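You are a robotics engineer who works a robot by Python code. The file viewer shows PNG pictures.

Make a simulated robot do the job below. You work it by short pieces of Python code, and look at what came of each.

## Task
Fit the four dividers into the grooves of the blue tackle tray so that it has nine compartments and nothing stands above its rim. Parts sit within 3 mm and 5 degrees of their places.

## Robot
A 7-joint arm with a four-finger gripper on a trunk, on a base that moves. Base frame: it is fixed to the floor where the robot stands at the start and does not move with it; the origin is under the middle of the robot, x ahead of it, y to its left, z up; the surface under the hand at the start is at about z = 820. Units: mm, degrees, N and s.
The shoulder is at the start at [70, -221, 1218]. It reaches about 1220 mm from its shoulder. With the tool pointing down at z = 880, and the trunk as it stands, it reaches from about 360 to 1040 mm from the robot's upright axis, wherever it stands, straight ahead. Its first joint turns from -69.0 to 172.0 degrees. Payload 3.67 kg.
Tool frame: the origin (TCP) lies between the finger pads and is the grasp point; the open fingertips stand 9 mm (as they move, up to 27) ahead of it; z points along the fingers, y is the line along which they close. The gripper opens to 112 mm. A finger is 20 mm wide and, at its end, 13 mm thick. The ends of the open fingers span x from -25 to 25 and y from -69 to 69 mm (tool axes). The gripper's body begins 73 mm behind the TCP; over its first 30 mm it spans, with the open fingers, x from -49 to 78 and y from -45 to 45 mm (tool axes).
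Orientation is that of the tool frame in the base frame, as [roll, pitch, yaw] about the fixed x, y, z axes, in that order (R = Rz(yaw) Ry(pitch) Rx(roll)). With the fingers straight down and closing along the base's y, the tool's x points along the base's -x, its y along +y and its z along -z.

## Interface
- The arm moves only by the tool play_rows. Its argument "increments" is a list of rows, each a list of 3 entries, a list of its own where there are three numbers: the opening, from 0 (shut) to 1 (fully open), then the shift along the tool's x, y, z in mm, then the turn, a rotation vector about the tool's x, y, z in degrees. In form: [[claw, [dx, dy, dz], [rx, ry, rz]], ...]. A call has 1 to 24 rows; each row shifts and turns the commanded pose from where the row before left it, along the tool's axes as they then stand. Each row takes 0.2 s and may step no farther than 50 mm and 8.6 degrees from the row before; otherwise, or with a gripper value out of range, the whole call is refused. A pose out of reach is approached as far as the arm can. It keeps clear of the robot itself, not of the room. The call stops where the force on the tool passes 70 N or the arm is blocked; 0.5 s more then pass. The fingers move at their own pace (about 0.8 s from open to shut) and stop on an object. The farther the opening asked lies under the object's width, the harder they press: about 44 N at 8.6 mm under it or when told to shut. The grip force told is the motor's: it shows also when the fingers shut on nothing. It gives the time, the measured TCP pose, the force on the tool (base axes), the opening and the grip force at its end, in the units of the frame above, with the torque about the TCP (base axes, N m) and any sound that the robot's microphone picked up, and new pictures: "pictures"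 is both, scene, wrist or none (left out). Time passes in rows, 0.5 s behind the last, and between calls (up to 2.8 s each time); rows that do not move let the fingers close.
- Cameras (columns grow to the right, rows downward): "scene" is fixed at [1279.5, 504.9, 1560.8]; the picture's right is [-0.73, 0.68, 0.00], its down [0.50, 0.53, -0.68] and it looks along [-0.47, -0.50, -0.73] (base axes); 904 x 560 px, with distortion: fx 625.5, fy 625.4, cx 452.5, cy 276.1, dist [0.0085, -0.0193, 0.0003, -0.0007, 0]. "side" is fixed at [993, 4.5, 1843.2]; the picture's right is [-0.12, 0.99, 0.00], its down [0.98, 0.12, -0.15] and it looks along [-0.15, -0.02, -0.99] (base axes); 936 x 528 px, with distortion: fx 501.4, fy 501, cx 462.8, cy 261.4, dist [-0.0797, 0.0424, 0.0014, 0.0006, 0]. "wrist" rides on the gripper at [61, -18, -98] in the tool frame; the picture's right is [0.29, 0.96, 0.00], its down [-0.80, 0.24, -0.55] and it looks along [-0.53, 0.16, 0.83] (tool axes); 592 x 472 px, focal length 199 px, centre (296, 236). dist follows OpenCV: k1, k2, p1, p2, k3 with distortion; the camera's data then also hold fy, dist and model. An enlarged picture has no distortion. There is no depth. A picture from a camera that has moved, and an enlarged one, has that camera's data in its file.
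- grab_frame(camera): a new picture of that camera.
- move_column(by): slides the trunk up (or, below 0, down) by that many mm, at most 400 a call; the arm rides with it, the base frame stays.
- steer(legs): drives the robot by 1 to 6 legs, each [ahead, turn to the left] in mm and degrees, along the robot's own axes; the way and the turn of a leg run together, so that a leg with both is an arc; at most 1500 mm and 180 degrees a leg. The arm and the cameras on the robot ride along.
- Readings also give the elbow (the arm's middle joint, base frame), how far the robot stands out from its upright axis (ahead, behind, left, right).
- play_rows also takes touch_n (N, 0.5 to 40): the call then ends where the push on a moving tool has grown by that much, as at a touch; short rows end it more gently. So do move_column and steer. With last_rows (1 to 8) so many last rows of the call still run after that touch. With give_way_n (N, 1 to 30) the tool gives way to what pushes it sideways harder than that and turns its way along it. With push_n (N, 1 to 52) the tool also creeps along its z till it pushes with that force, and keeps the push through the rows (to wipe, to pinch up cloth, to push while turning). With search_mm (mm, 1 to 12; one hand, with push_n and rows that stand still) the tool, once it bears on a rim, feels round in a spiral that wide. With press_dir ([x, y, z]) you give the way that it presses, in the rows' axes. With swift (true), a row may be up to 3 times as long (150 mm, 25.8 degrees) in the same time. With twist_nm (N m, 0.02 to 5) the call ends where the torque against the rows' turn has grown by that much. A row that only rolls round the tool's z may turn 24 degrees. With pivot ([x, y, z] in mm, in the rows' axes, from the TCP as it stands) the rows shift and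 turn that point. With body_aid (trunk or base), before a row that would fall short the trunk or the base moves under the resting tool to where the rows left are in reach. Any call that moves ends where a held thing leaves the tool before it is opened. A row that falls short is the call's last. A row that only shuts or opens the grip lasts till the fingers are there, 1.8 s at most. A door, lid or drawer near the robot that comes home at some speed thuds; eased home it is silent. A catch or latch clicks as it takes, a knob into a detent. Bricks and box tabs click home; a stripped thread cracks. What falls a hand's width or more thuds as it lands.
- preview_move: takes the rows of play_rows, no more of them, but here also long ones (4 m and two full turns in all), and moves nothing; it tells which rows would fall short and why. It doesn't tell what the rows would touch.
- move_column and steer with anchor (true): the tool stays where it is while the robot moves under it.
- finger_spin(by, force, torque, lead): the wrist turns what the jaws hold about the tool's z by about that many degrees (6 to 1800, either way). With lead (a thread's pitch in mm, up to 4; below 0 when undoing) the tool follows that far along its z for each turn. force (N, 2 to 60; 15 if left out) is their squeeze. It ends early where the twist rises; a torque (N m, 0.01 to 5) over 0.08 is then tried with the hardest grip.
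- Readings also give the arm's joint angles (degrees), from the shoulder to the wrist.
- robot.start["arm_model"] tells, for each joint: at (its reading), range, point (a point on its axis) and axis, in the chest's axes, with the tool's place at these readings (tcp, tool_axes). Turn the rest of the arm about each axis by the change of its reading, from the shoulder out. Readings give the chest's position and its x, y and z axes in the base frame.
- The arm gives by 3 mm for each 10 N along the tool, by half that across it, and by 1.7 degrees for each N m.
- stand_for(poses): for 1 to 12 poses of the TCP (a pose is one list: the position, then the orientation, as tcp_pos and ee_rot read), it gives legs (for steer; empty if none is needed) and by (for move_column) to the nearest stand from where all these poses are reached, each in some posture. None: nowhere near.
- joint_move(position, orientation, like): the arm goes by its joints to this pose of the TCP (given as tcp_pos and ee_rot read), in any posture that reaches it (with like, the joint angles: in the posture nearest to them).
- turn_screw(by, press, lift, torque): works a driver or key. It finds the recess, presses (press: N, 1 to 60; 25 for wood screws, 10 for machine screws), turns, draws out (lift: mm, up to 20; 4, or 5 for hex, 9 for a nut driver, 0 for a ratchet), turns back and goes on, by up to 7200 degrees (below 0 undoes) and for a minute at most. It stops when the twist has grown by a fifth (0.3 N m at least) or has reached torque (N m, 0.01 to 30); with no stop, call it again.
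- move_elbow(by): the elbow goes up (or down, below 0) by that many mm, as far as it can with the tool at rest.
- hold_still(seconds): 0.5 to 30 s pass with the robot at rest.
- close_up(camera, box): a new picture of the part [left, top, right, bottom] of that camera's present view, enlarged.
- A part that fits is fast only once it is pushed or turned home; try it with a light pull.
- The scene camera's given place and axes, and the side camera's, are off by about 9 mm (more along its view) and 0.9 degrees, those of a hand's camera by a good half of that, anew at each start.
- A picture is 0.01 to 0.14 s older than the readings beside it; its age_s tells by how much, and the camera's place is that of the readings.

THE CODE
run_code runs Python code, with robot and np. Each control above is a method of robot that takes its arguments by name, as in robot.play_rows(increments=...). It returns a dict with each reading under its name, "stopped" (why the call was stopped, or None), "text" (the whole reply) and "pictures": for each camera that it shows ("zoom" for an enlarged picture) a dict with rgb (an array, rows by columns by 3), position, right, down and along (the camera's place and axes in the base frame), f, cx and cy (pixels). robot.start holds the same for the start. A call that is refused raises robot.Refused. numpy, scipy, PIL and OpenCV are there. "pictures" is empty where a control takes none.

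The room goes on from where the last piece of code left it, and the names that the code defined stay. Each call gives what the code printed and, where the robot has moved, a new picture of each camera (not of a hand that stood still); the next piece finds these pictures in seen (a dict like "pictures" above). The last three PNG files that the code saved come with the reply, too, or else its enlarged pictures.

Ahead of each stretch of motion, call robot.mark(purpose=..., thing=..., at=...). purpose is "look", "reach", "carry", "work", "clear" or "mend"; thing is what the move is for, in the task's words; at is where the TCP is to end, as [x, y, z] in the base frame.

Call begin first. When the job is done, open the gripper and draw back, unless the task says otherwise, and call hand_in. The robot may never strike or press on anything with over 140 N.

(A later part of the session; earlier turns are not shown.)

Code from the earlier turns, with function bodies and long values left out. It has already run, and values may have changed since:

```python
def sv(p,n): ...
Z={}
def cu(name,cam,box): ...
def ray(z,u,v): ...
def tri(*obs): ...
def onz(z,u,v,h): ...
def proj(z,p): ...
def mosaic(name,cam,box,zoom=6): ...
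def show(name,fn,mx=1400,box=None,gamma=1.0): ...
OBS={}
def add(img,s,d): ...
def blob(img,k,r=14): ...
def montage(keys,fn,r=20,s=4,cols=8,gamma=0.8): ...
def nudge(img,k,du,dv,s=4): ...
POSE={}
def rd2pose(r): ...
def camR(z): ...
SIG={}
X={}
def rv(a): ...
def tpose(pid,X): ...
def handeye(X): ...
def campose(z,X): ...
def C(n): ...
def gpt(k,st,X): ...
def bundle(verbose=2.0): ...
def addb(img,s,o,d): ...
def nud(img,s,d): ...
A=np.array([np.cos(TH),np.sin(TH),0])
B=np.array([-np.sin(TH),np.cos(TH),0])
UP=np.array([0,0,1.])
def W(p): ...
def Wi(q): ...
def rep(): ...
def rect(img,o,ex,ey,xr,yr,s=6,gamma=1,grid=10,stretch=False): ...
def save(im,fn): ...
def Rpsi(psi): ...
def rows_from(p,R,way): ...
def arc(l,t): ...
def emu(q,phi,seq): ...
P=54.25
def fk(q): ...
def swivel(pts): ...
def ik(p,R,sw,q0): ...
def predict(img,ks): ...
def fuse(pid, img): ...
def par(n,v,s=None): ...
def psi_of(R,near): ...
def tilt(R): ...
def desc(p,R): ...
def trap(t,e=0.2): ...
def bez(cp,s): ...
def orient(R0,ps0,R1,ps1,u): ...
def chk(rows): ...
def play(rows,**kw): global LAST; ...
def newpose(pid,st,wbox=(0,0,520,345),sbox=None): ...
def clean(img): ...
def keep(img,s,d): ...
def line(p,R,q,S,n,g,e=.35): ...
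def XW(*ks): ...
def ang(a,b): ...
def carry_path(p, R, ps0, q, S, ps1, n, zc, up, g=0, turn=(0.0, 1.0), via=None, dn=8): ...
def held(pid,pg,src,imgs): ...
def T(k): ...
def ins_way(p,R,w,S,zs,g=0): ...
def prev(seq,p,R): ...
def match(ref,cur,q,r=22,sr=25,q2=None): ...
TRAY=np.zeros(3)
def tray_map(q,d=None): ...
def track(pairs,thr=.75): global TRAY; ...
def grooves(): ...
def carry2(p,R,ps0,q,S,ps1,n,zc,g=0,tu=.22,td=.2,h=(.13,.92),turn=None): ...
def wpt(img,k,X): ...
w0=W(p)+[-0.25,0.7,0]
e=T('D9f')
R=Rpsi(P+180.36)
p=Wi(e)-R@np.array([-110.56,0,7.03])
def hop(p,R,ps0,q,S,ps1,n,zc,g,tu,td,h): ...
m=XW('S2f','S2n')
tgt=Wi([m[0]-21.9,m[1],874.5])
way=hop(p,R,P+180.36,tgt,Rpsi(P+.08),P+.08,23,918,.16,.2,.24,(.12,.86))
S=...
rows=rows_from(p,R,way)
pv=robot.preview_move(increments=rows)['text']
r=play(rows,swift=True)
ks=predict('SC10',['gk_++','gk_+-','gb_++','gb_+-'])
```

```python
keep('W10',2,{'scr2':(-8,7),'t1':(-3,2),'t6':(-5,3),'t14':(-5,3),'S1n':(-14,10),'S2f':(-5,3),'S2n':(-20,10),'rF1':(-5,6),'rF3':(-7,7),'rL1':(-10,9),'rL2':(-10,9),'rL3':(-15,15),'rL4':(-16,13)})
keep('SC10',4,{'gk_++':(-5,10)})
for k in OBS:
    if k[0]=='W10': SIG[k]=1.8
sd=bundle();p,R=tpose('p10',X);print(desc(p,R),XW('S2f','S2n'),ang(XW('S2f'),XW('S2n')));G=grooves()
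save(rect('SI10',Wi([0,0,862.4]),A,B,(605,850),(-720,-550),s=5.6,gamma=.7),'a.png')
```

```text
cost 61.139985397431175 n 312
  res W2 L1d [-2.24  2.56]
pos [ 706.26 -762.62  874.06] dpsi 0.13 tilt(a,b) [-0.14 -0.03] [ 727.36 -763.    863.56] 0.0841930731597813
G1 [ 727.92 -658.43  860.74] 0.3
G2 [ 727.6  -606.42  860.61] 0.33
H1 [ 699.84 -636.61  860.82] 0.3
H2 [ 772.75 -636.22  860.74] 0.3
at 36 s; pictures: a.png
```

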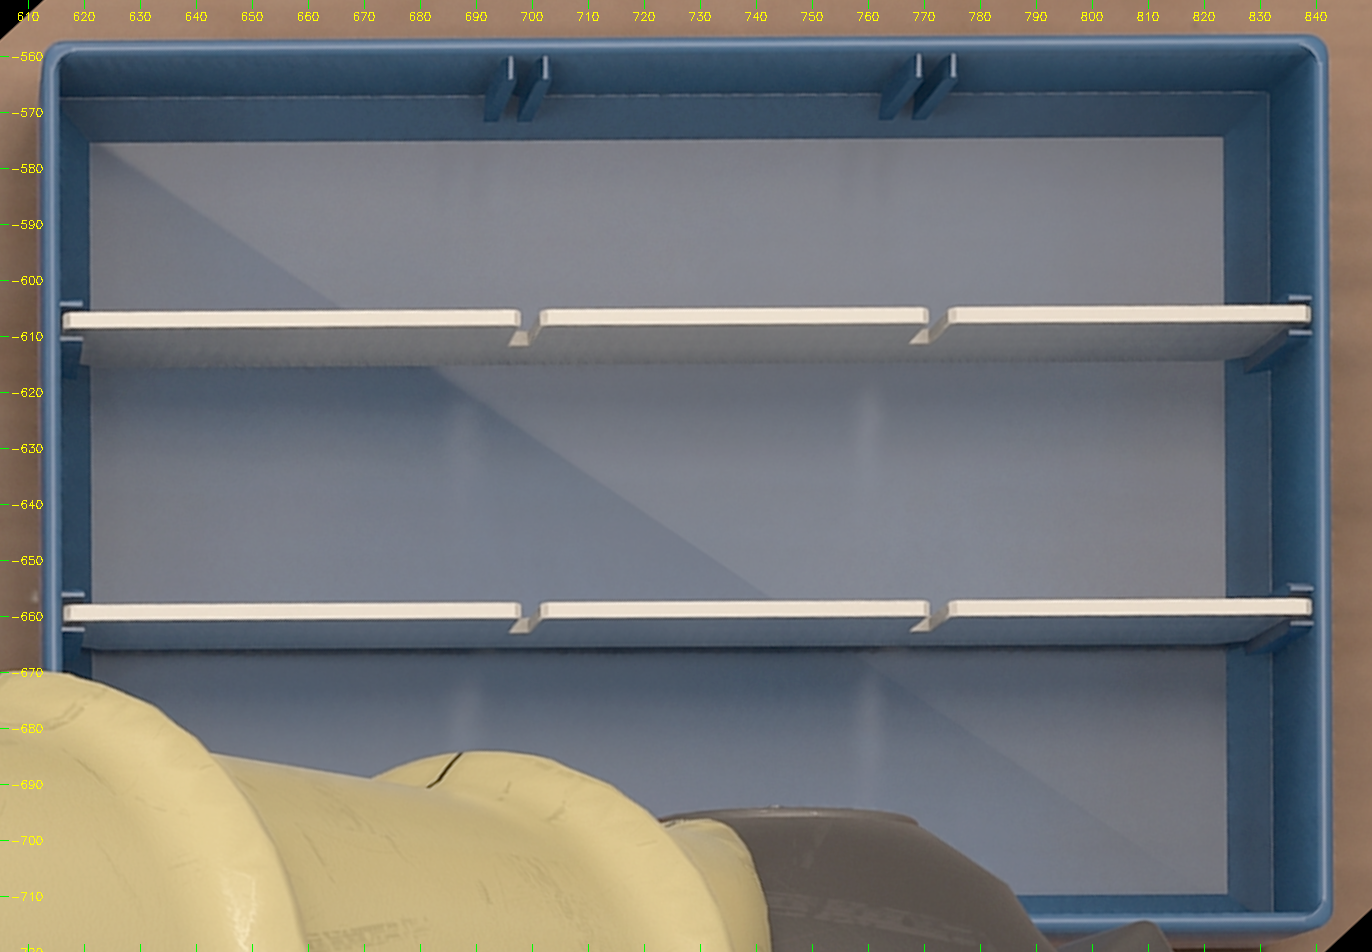

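```python
r=play([[0,[0,0,0],[0,0,0]]]);assert 2<r['opening']<4 and np.linalg.norm(r['ft_force'])<10
p,R=tpose('p10',X);POSE['g3']=(Wi([W(p)[0],XW('S2f','S2n')[1]-.03,W(p)[2]]),Rpsi(P+.085))
tgt=Wi([699.95,-657.7,917.]);ps1=P+90.3
way=carry2(p,R,psi_of(R,P),tgt,Rpsi(ps1),ps1,20,938,tu=.26,td=.22,h=(.19,.94))
for g,q,S in way: print(W(q),round(psi_of(S,140),1))
rows=rows_from(p,R,way);chk(rows);pv=robot.preview_move(increments=rows)['text'];print(pv);assert 'every row' in pv
robot.mark(purpose='carry',thing='first short divider',at=Wi([699.95,-657.7,873]).round(1).tolist())
r=play(rows)
newpose('p11','o3',wbox=(0,0,592,345),sbox=[432,325,590,510]);mosaic('SI11','side',[500,250,656,395]);Z['W11']['tray']=TRAY.copy()
ks=held('p11','g3',['S2f','S2n'],['SI11','SC11','W11']);montage(ks,'a.png',r=30,s=4,cols=6,gamma=.7)
ks=predict('W11',[k[1:] for k in X if k[0]=='X' and (k[1] in 'trs' or k[1:3]=='S1')]);montage(ks,'b.png',r=40,s=2,cols=8,gamma=.7)
show('SC11','c.png',gamma=.6)
```

```text
time: 36.2 | mean force: [0.69, -0.21, 0.28] | opening: 2.4 | finger_force: 40.2 | joint angles: [121.2, 19.4, 20.0, 92.3, 134.9, 40.1, -0.4] | joints allow a turn about the tool's z of: [190.0, -180.0]
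  read pos [ 705.39 -761.45  873.7 ] dpsi 0.05 tilt(a,b) [-0.2 -0. ] F [ 0.17 -1.6   0.2 ] T [-0.06 -0.03 -0.03] elbow [ 379. -733. 1446.]
[ 706.26 -762.62  880.25] 54.4
[ 706.26 -762.62  895.16] 54.4
[ 706.26 -762.62  913.35] 54.4
[ 706.26 -762.57  929.36] 54.4
[ 706.15 -760.83  937.72] 56.3
[ 705.9 -756.6  938. ] 61.0
[ 705.49 -749.89  938.  ] 67.9
[ 704.96 -740.94  938.  ] 75.3
[ 704.39 -731.61  938.  ] 82.6
[ 703.83 -722.29  938.  ] 89.9
[ 703.27 -712.96  938.  ] 97.3
[ 702.71 -703.63  938.  ] 104.6
[ 702.15 -694.31  938.  ] 111.9
[ 701.59 -684.98  938.  ] 119.3
[ 701.03 -675.65  938.  ] 126.6
[ 700.54 -667.45  937.51] 133.9
[ 700.19 -661.73  932.97] 140.2
[ 700.   -658.5   926.07] 143.7
[ 699.95 -657.7   919.76] 144.6
[ 699.95 -657.7   917.  ] 144.6
20 rows; max step 18.2 mm 7.3 deg
every row is in reach
time: 40.5 | opening: 2.4 | finger_force: 40.5 | joint angles: [121.1, 25.7, 35.4, 102.6, 116.0, 48.8, -69.0] | joints allow a turn about the tool's z of: [270.0, -110.0]
  read pos [ 698.94 -657.67  917.2 ] dpsi 0.05 tilt(a,b) [ 0.1 -0.2] F [ 0.87 -0.36 -0.6 ] T [0.04 0.   0.  ] elbow [ 336. -763. 1442.]
p11 cam-implied minus reading [ 1.4  -0.52 -0.26] [-0.03  0.03  0.12]
c.png scale 1.2556053811659194
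at 41 s; pictures: scene, wrist, side, a.png, b.png, c.png
```

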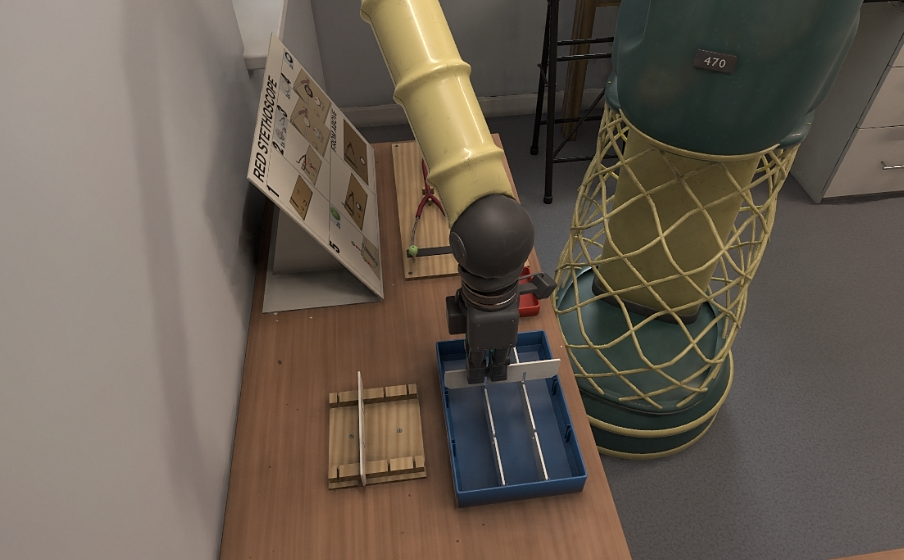

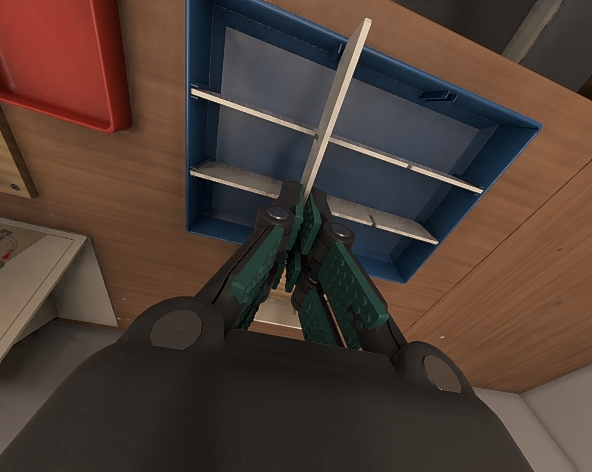

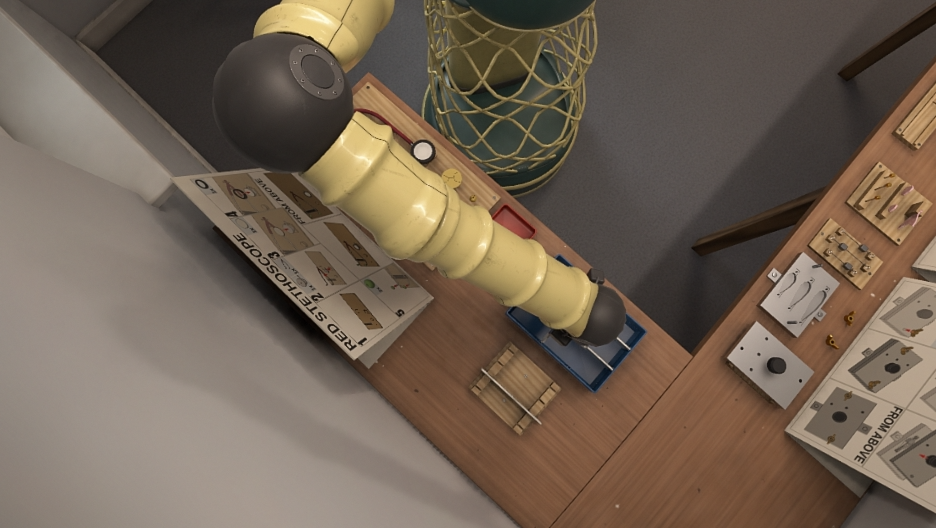

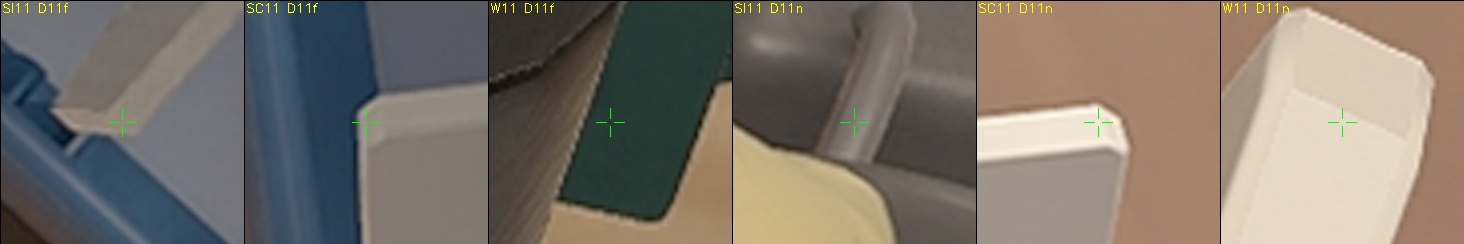

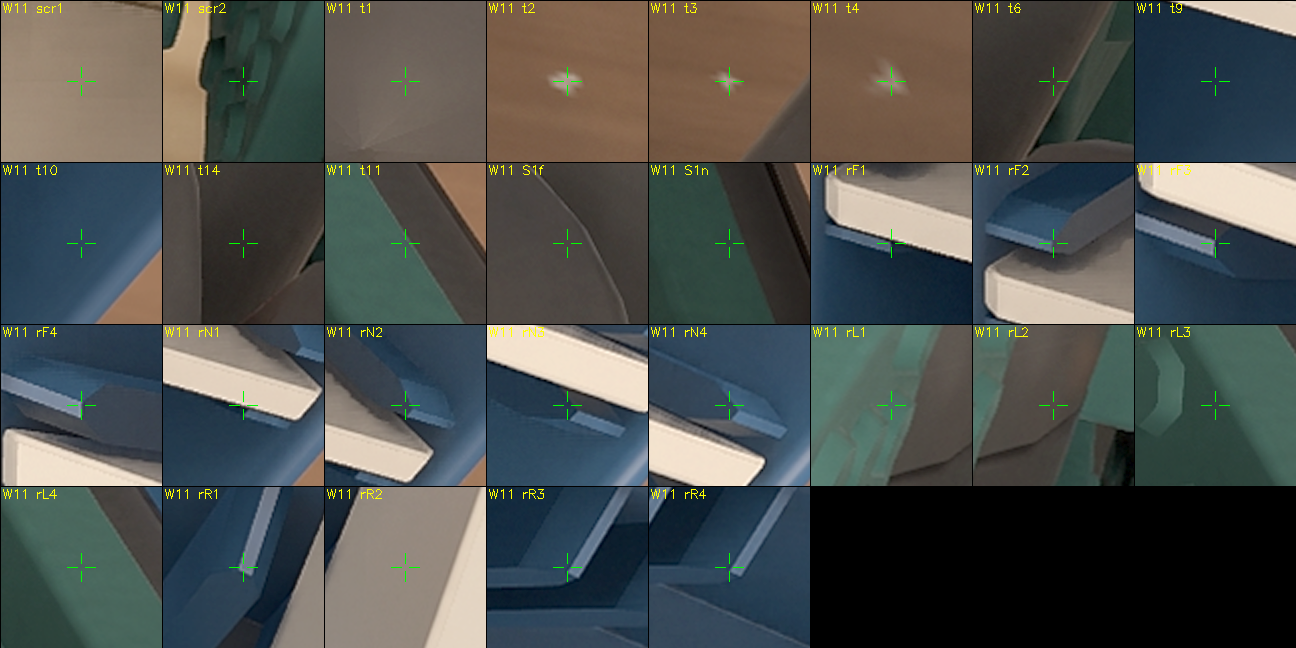

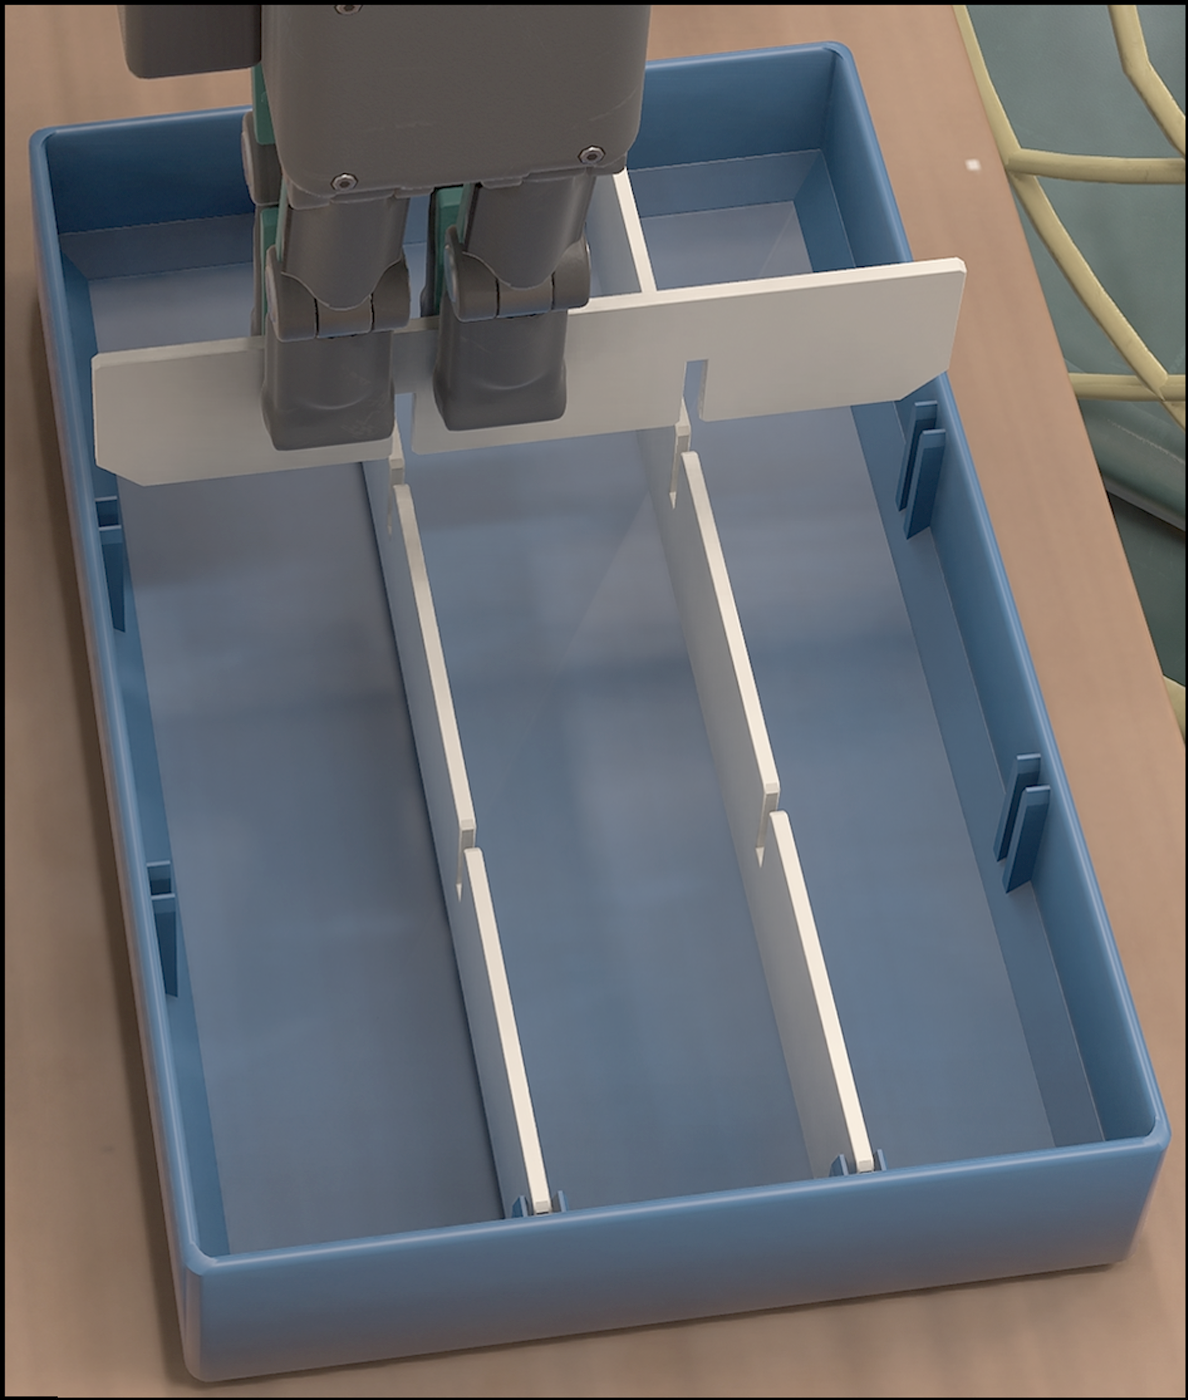

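```python
for k in [('W11','D11f'),('SI11','D11n')]: OBS.pop(k)
for a in [('SI11','D11f',2,0),('SC11','D11f',4,-2),('SC11','D11n',5,1),('W11','D11n',8,-8)]: nudge(*a,4)
keep('W11',2,{'D11n':(0,0),'t2':(-2,0),'t3':(-1,0),'t4':(-1,0),'rF2':(-1,5),'rF3':(0,6),'rF4':(0,6),'rN3':(6,9),'rN4':(7,9),'rR1':(2,6),'rR3':(6,9),'rR4':(7,7)})
for k in OBS:
    if k[0]=='W11' and k[1][0]!='D': SIG[k]=1.4
add('SC11',1.255605,{'gs_-+':(344.5,183),'gs_++':(592,156)})
sd=bundle();G=grooves();p,R=tpose('p11',X);print(desc(p,R));f_,n_=T('D11f'),T('D11n');print((f_+n_)/2,ang(f_,n_))
save(rect('SC11',Wi([(f_[0]+n_[0])/2+1.4,0,0]),B,UP,(-720,-550),(850,920),s=8,gamma=.7),'a.png')
```

```text
cost 62.189967192975026 n 329
  res W2 L1d [-2.23  2.56]
G1 [ 727.94 -658.48  860.81] 0.3
G2 [ 727.64 -606.47  860.73] 0.33
H1 [ 699.85 -636.65  860.89] 0.3
H2 [ 772.77 -636.27  860.82] 0.29
pos [ 699.09 -658.14  916.7 ] dpsi 0.15 tilt(a,b) [ 0.06 -0.14]
D11f [ 699.37 -712.67  906.51] 0.07
D11n [ 698.9  -561.45  906.76] 0.0
[ 699.13 -637.06  906.63] 0.17851108605049149
at 41 s; pictures: a.png
```

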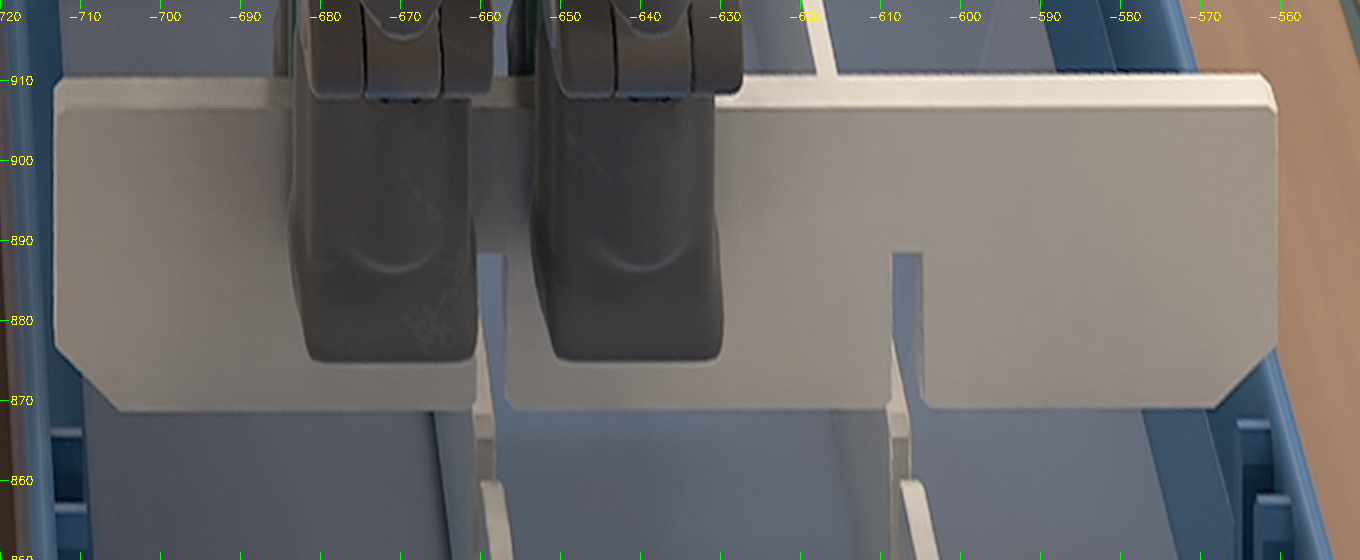

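```python
S=Rpsi(P+90.28);w0=W(p)+[0.65,0.25,0]
way=ins_way(p,R,w0,S,[909,905,901,897,893,889,884,879,875,872.5,870.5,868.5,867,866])
rows=rows_from(p,R,way);chk(rows)
r=play(rows,touch_n=12)
newpose('p12','o3',wbox=(290,0,420,150),sbox=[432,325,590,510]);mosaic('SI12','side',[500,250,656,395])
ks=held('p12','g3',['S2f','S2n'],['SI12','SC12','W12']);montage(ks,'a.png',r=30,s=4,cols=6,gamma=.7)
show('SC12','b.png',gamma=.6)
show('W12','c.png',gamma=.6,mx=800)
```

```text
15 rows; max step 5.0 mm 0.1 deg
time: 44.1 | opening: 2.4 | finger_force: 40.0 | joint angles: [117.7, 24.3, 34.2, 101.2, 114.2, 45.9, -68.1] | joints allow a turn about the tool's z of: [270.0, -110.0] | stopped in row 15: the force on the tool changed by as much as was asked; the commanded pose now lies on the row's line, as far along as the tool got
  read pos [ 700.88 -657.62  873.3 ] dpsi 0.15 tilt(a,b) [ 0.1 -0.1] F [0.38 1.01 1.1 ] T [-0.03 -0.01  0.01] elbow [ 361. -760. 1417.]
p12 cam-implied minus reading [ 0.88  0.18 -0.95] [0.06 0.06 0.12]
b.png scale 1.2556053811659194
c.png scale 0.8869179600886918
at 44 s; pictures: scene, wrist, side, a.png, b.png, c.png
```

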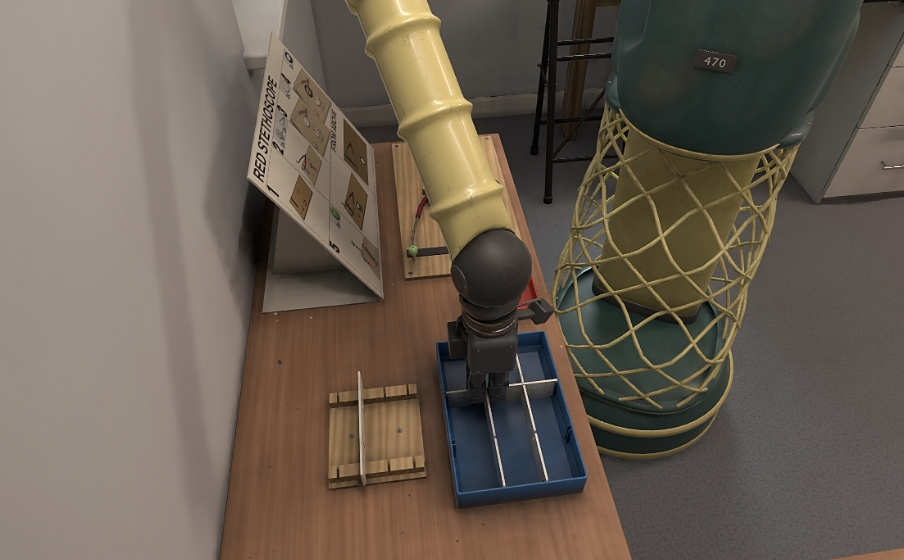

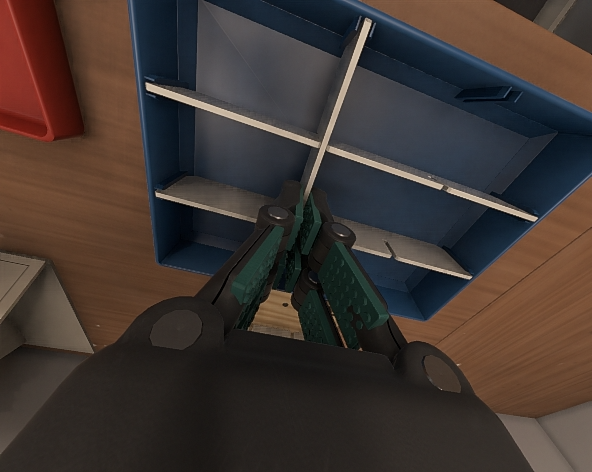

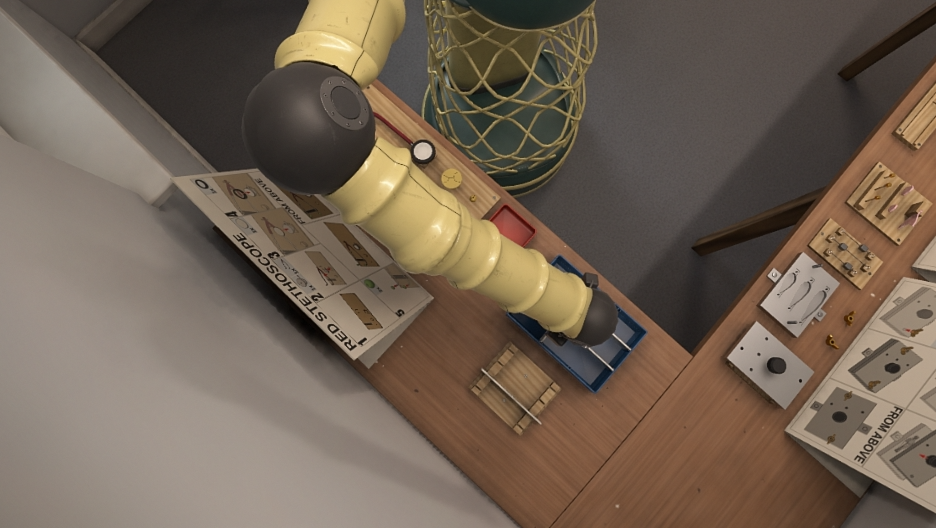

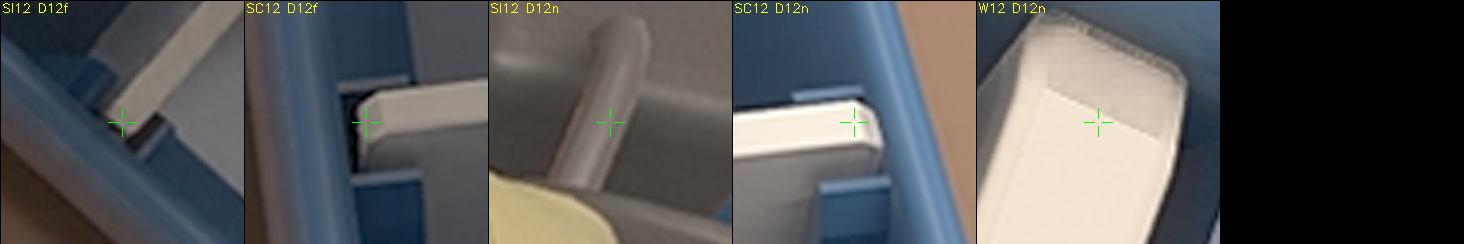

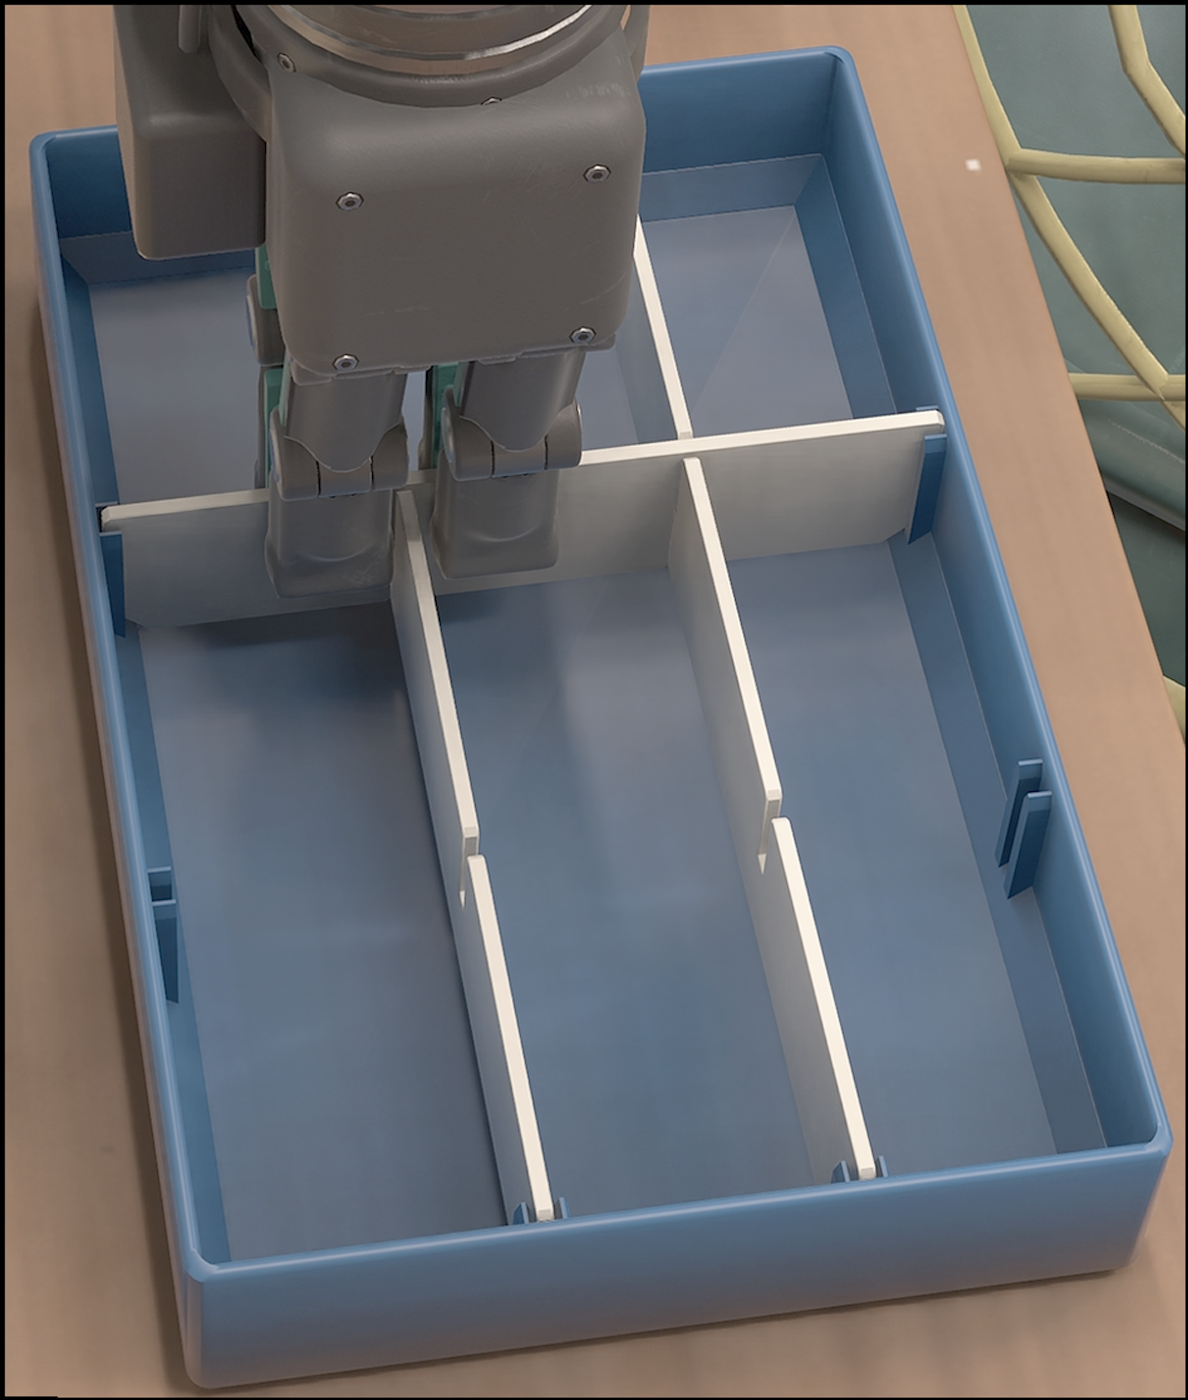

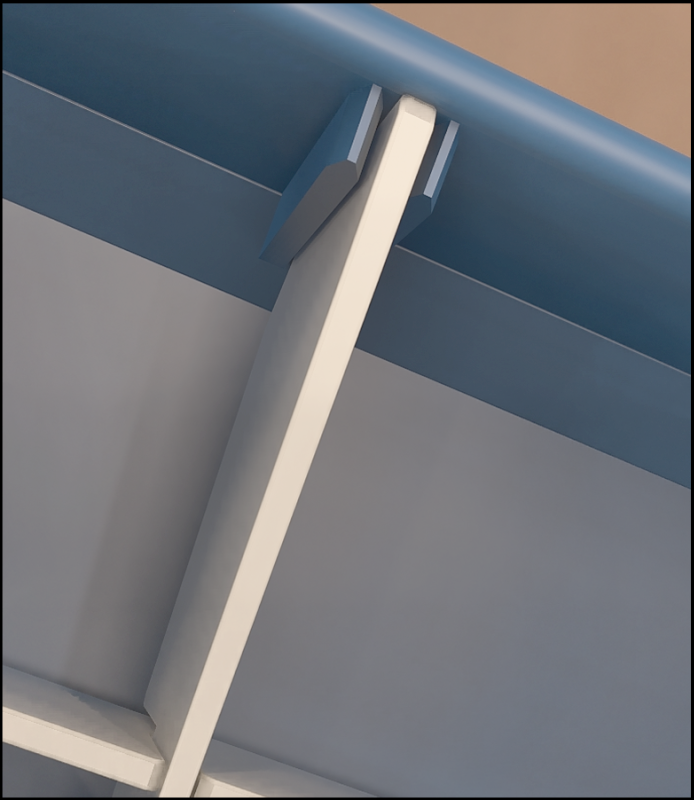

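```python
OBS.pop(('SI12','D12n'))
for a in [('SI12','D12f',4,-2),('SC12','D12f',10,-8),('SC12','D12n',6,-1),('W12','D12n',6,-9)]: nudge(*a,4)
f_,n_=T('D12f'),T('D12n');print((f_+n_)/2,ang(f_,n_))
for k in [k for k in OBS if k[1][:3]=='D12']: OBS.pop(k)
p=Wi((f_+n_)/2+[0.08,-21.08,10.05]);ps0=P+90+ang(f_,n_);R=Rpsi(ps0);print(W(p))
m=XW('S1f','S1n');tgt=Wi([m[0]+21.7,m[1],874.5]);print(m,ang(XW('S1f'),XW('S1n')))
way=hop(p,R,ps0,tgt,Rpsi(P+.06),P+.06,19,918,.16,.22,.26,(.12,.86))
for g,q,S in way: print(W(q),round(psi_of(S,140),1))
rows=rows_from(p,R,way);chk(rows);pv=robot.preview_move(increments=rows)['text'];print(pv);assert 'every row' in pv
robot.mark(purpose='clear',thing='first short divider',at=p.round(1).tolist())
r=play([[.16,[0,0,0],[0,0,0]]]);assert r['opening']>12
robot.mark(purpose='reach',thing='second short divider',at=tgt.round(1).tolist())
r=play(rows)
newpose('p13','o18',wbox=(0,0,520,345),sbox=[285,400,435,494]);mosaic('SI13','side',[500,250,656,395]);mosaic('ST13','scene',[432,325,590,510])
track([('SC0','ST13'),('SI0','SI13')]);G=grooves();Z['W13']['tray']=TRAY.copy()
ks=predict('W13',[k[1:] for k in X if k[0]=='X' and (k[1] in 'trs' or k[1:3]=='S1')])
montage(ks,'a.png',r=40,s=2,cols=8,gamma=.7)
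ks=predict('SC13',['gk_++','gk_+-','gb_++','gb_+-']);montage(ks,'b.png',r=34,s=4,cols=4,gamma=.6)
save(rect('SI13',Wi([0,0,862.4]),A,B,(605,850),(-720,-550),s=5.6,gamma=.7),'c.png')
```

```text
D12f [ 701.5  -711.88  862.71] 0.15
D12n [ 700.95 -561.06  862.93] 0.11
[ 701.22 -636.47  862.82] 0.20659215733462588
[ 701.3  -657.55  872.87]
[ 727.6  -826.95  863.75] 0.10177982346733927
[ 701.3  -657.55  879.38] 144.5
[ 701.3  -657.55  893.98] 144.5
[ 701.64 -658.73  909.24] 143.7
[ 703.22 -664.31  917.76] 139.9
[ 706.09 -674.45  918.  ] 133.1
[ 710.24 -689.08  918.  ] 125.3
[ 714.79 -705.14  918.  ] 117.4
[ 719.34 -721.21  918.  ] 109.6
[ 723.89 -737.27  918.  ] 101.8
[ 728.44 -753.34  918.  ] 94.0
[ 732.99 -769.4   918.  ] 86.2
[ 737.55 -785.47  918.  ] 78.4
[ 742.08 -801.46  918.  ] 70.5
[ 745.75 -814.44  918.  ] 62.8
[ 748.14 -822.85  913.87] 57.1
[ 749.23 -826.69  903.14] 54.5
[ 749.3  -826.95  890.12] 54.3
[ 749.3  -826.95  879.13] 54.3
[ 749.3  -826.95  874.5 ] 54.3
19 rows; max step 16.7 mm 7.8 deg
every row is in reach
time: 44.7 | mean force: [0.18, -0.32, 0.13] | opening: 18.0 | finger_force: 0.1 | joint angles: [117.7, 24.3, 34.2, 101.3, 114.1, 45.8, -67.9] | joints allow a turn about the tool's z of: [270.0, -110.0]
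  read pos [ 700.34 -656.53  872.2 ] dpsi 0.15 tilt(a,b) [0.1 0. ] F [0.07 0.42 0.4 ] T [0. 0. 0.] elbow [ 361. -760. 1417.]
time: 48.9 | opening: 18.0 | finger_force: 0.0 | joint angles: [115.7, 20.9, 23.2, 79.4, 137.4, 47.1, -8.7] | joints allow a turn about the tool's z of: [190.0, -170.0]
  read pos [ 748.44 -827.07  873.2 ] dpsi 0.45 tilt(a,b) [ 0.1 -0.1] F [0.41 0.29 0.2 ] T [-0.03  0.05  0.03] elbow [ 384. -752. 1401.]
p13 cam-implied minus reading [-0.15 -0.27  0.6 ] [ 0.03 -0.08 -0.08]
tray shift [ 1.39 -0.34  0.2 ] n 13 median res 0.15
G1 [ 729.08 -658.49  860.81] 0.32
G2 [ 728.77 -606.49  860.73] 0.35
H1 [ 700.99 -636.68  860.89] 0.32
H2 [ 773.91 -636.27  860.82] 0.31
at 49 s; pictures: scene, wrist, side, a.png, b.png, c.png
```

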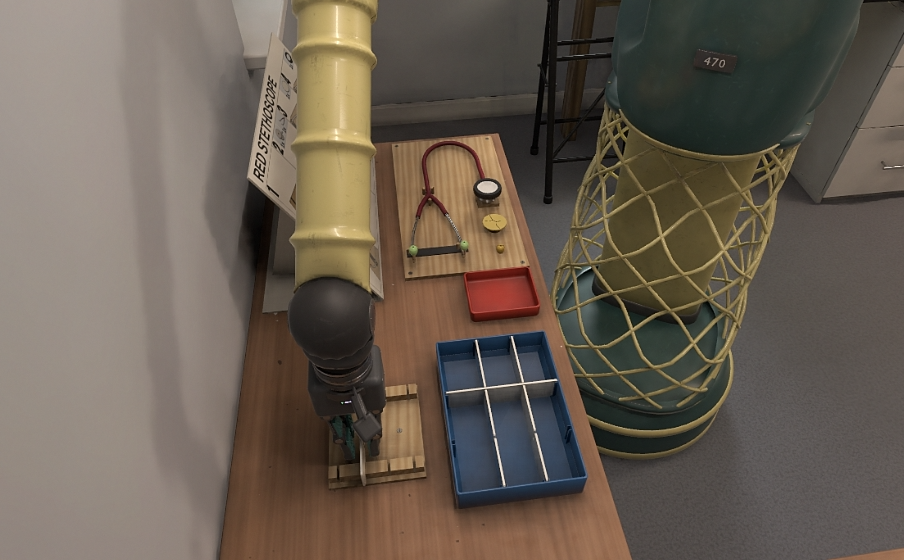

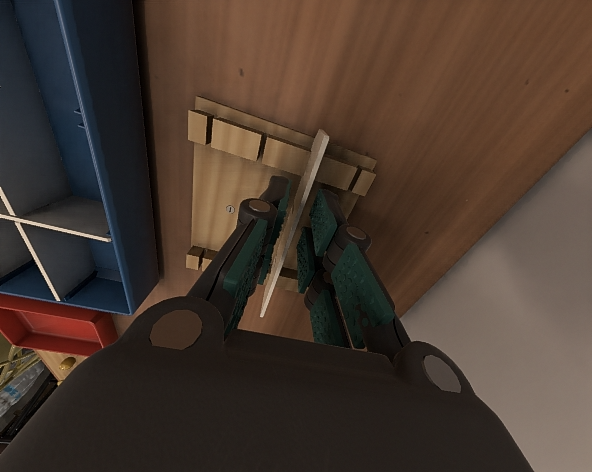

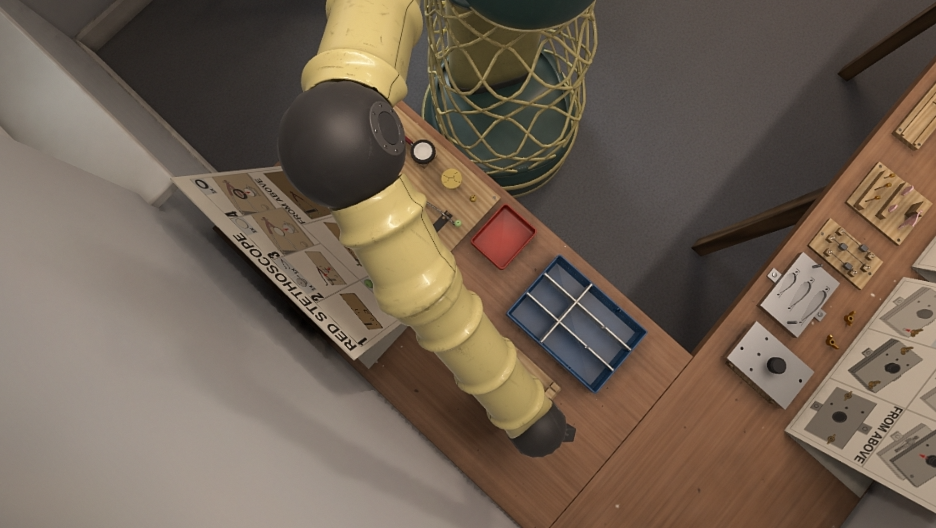

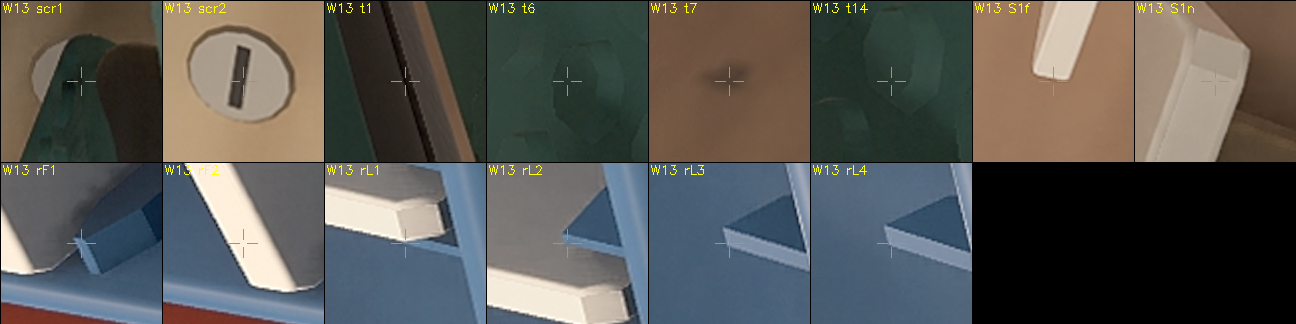

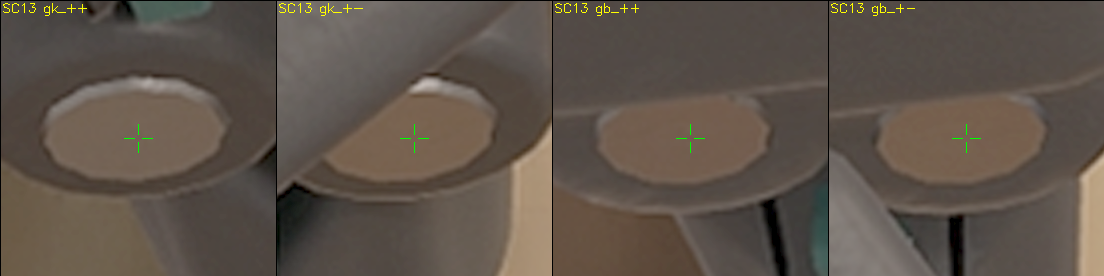

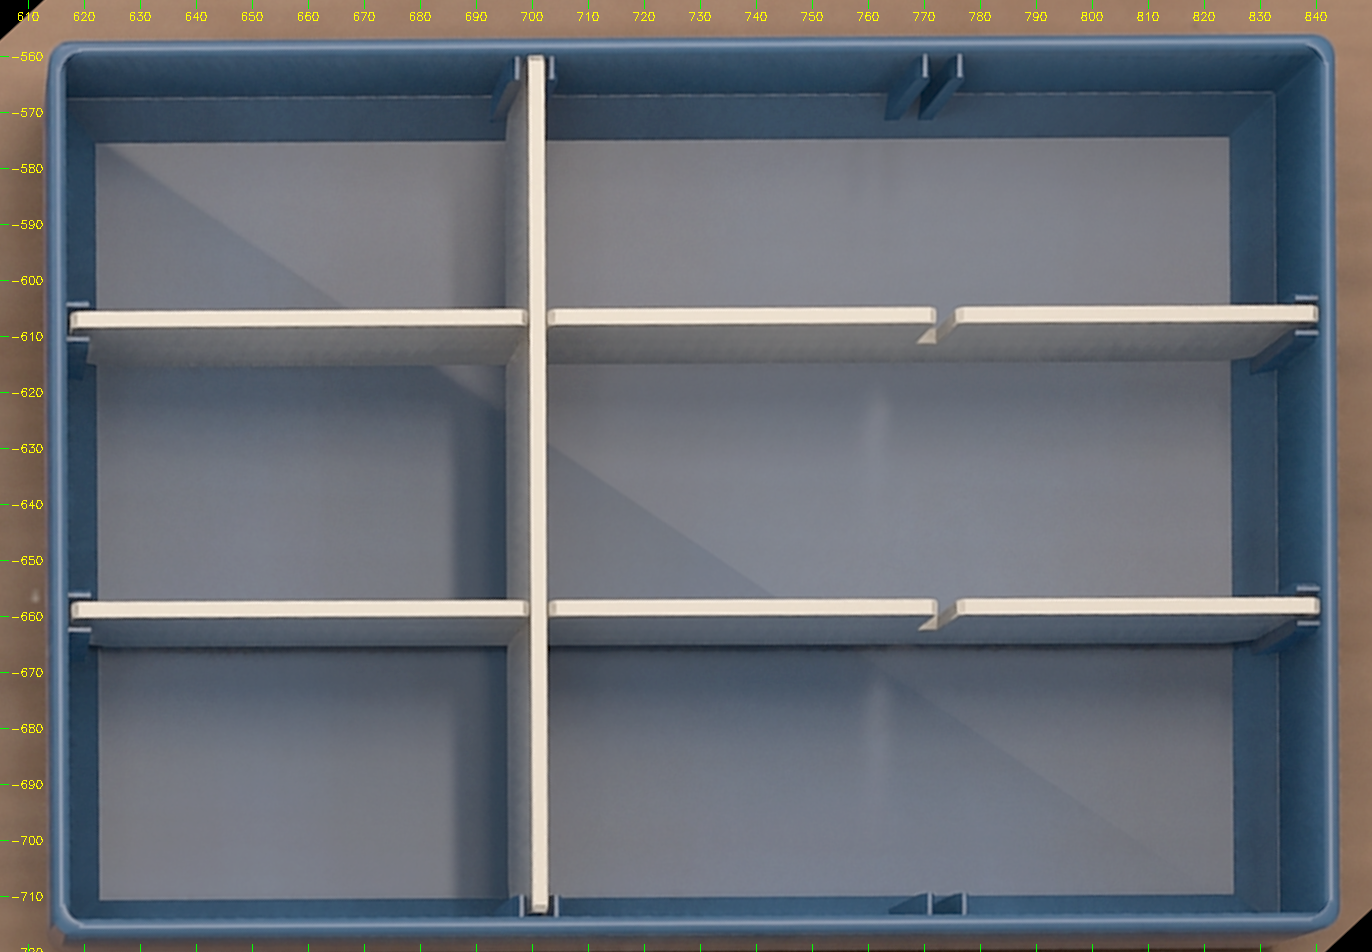

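```python
keep('W13',2,{'scr2':(-4,-4),'t7':(-2,-4),'S1f':(-2,-4),'S1n':(-3,-9),'rF1':(-3,-5),'rL2':(-5,-6),'rL3':(-5,-7),'rL4':(-5,-8)})
keep('SC13',4,{'gk_++':(-3,-4),'gb_++':(-5,-3),'gb_+-':(-4,-2)})
for k in OBS:
    if k[0]=='W13': SIG[k]=1.8
sd=bundle();p,R=tpose('p13',X);m=XW('S1f','S1n');print(desc(p,R),m,ang(XW('S1f'),XW('S1n')));G=grooves()
off=W(p)[0]-m[0];print('grip offset',off)
assert abs(off-21.9)<1.6 and abs(W(p)[1]-m[1])<1
r=play([[0,[0,0,0],[0,0,0]]]);assert 1.8<r['opening']<4 and np.linalg.norm(r['ft_force'])<10
POSE['g4']=(Wi([W(p)[0],m[1]+.03,W(p)[2]]),Rpsi(P+.1))
h=G['H2'][0];tgt=Wi([h[0]+.12,h[1]-off,917.]);ps1=P-90+.31
way=carry2(p,R,psi_of(R,P),tgt,Rpsi(ps1),ps1,20,938,tu=.26,td=.22,h=(.19,.94))
rows=rows_from(p,R,way);chk(rows);pv=robot.preview_move(increments=rows)['text'];print(pv,W(tgt));assert 'every row' in pv
robot.mark(purpose='carry',thing='second short divider',at=(tgt-[0,0,44]).round(1).tolist())
r=play(rows)
newpose('p14','o3',wbox=(0,0,592,345),sbox=[432,325,590,510]);mosaic('SI14','side',[500,250,656,395]);Z['W14']['tray']=TRAY.copy()
ks=held('p14','g4',['S1f','S1n'],['SI14','SC14','W14']);montage(ks,'a.png',r=30,s=4,cols=6,gamma=.7)
ks=predict('W14',[k[1:] for k in X if k[0]=='X' and (k[1] in 'trs')]);montage(ks,'b.png',r=40,s=2,cols=8,gamma=.7)
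show('SC14','c.png',gamma=.6)
```

```text
cost 62.754617970619655 n 340
  res W2 L1d [-2.23  2.55]
pos [ 748.12 -827.27  873.6 ] dpsi 0.42 tilt(a,b) [ 0.07 -0.11] [ 727.63 -826.93  863.73] 0.1067776232609674
G1 [ 729.09 -658.47  860.8 ] 0.32
G2 [ 728.78 -606.47  860.72] 0.35
H1 [ 701.   -636.66  860.88] 0.33
H2 [ 773.92 -636.25  860.81] 0.31
grip offset 20.490270933570514
time: 49.5 | mean force: [-1.02, 0.45, -0.1] | opening: 2.8 | finger_force: 39.8 | joint angles: [115.6, 21.0, 23.3, 79.3, 137.5, 47.1, -8.6] | joints allow a turn about the tool's z of: [190.0, -170.0]
  read pos [ 748.58 -827.09  872.7 ] dpsi 0.15 tilt(a,b) [ 0.2 -0.2] F [-0.63  1.39 -0.6 ] T [ 0.05 -0.05 -0.14] elbow [ 383. -751. 1402.]
20 rows; max step 18.3 mm 7.3 deg
every row is in reach [ 774.04 -656.74  917.  ]
time: 53.9 | opening: 2.8 | finger_force: 40.2 | joint angles: [123.0, 9.8, 24.1, 91.2, 140.7, 42.6, 94.9] | joints allow a turn about the tool's z of: [90.0, -280.0]
  read pos [ 774.96 -656.29  916.9 ] dpsi 0.15 tilt(a,b) [0.1 0.2] F [ 1.67 -0.27  0.2 ] T [-0.02 -0.03 -0.01] elbow [ 428. -665. 1474.]
p14 cam-implied minus reading [ 0.59  0.19 -0.45] [-0.13  0.02 -0.1 ]
c.png scale 1.2556053811659194
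at 54 s; pictures: scene, wrist, side, a.png, b.png, c.png
```

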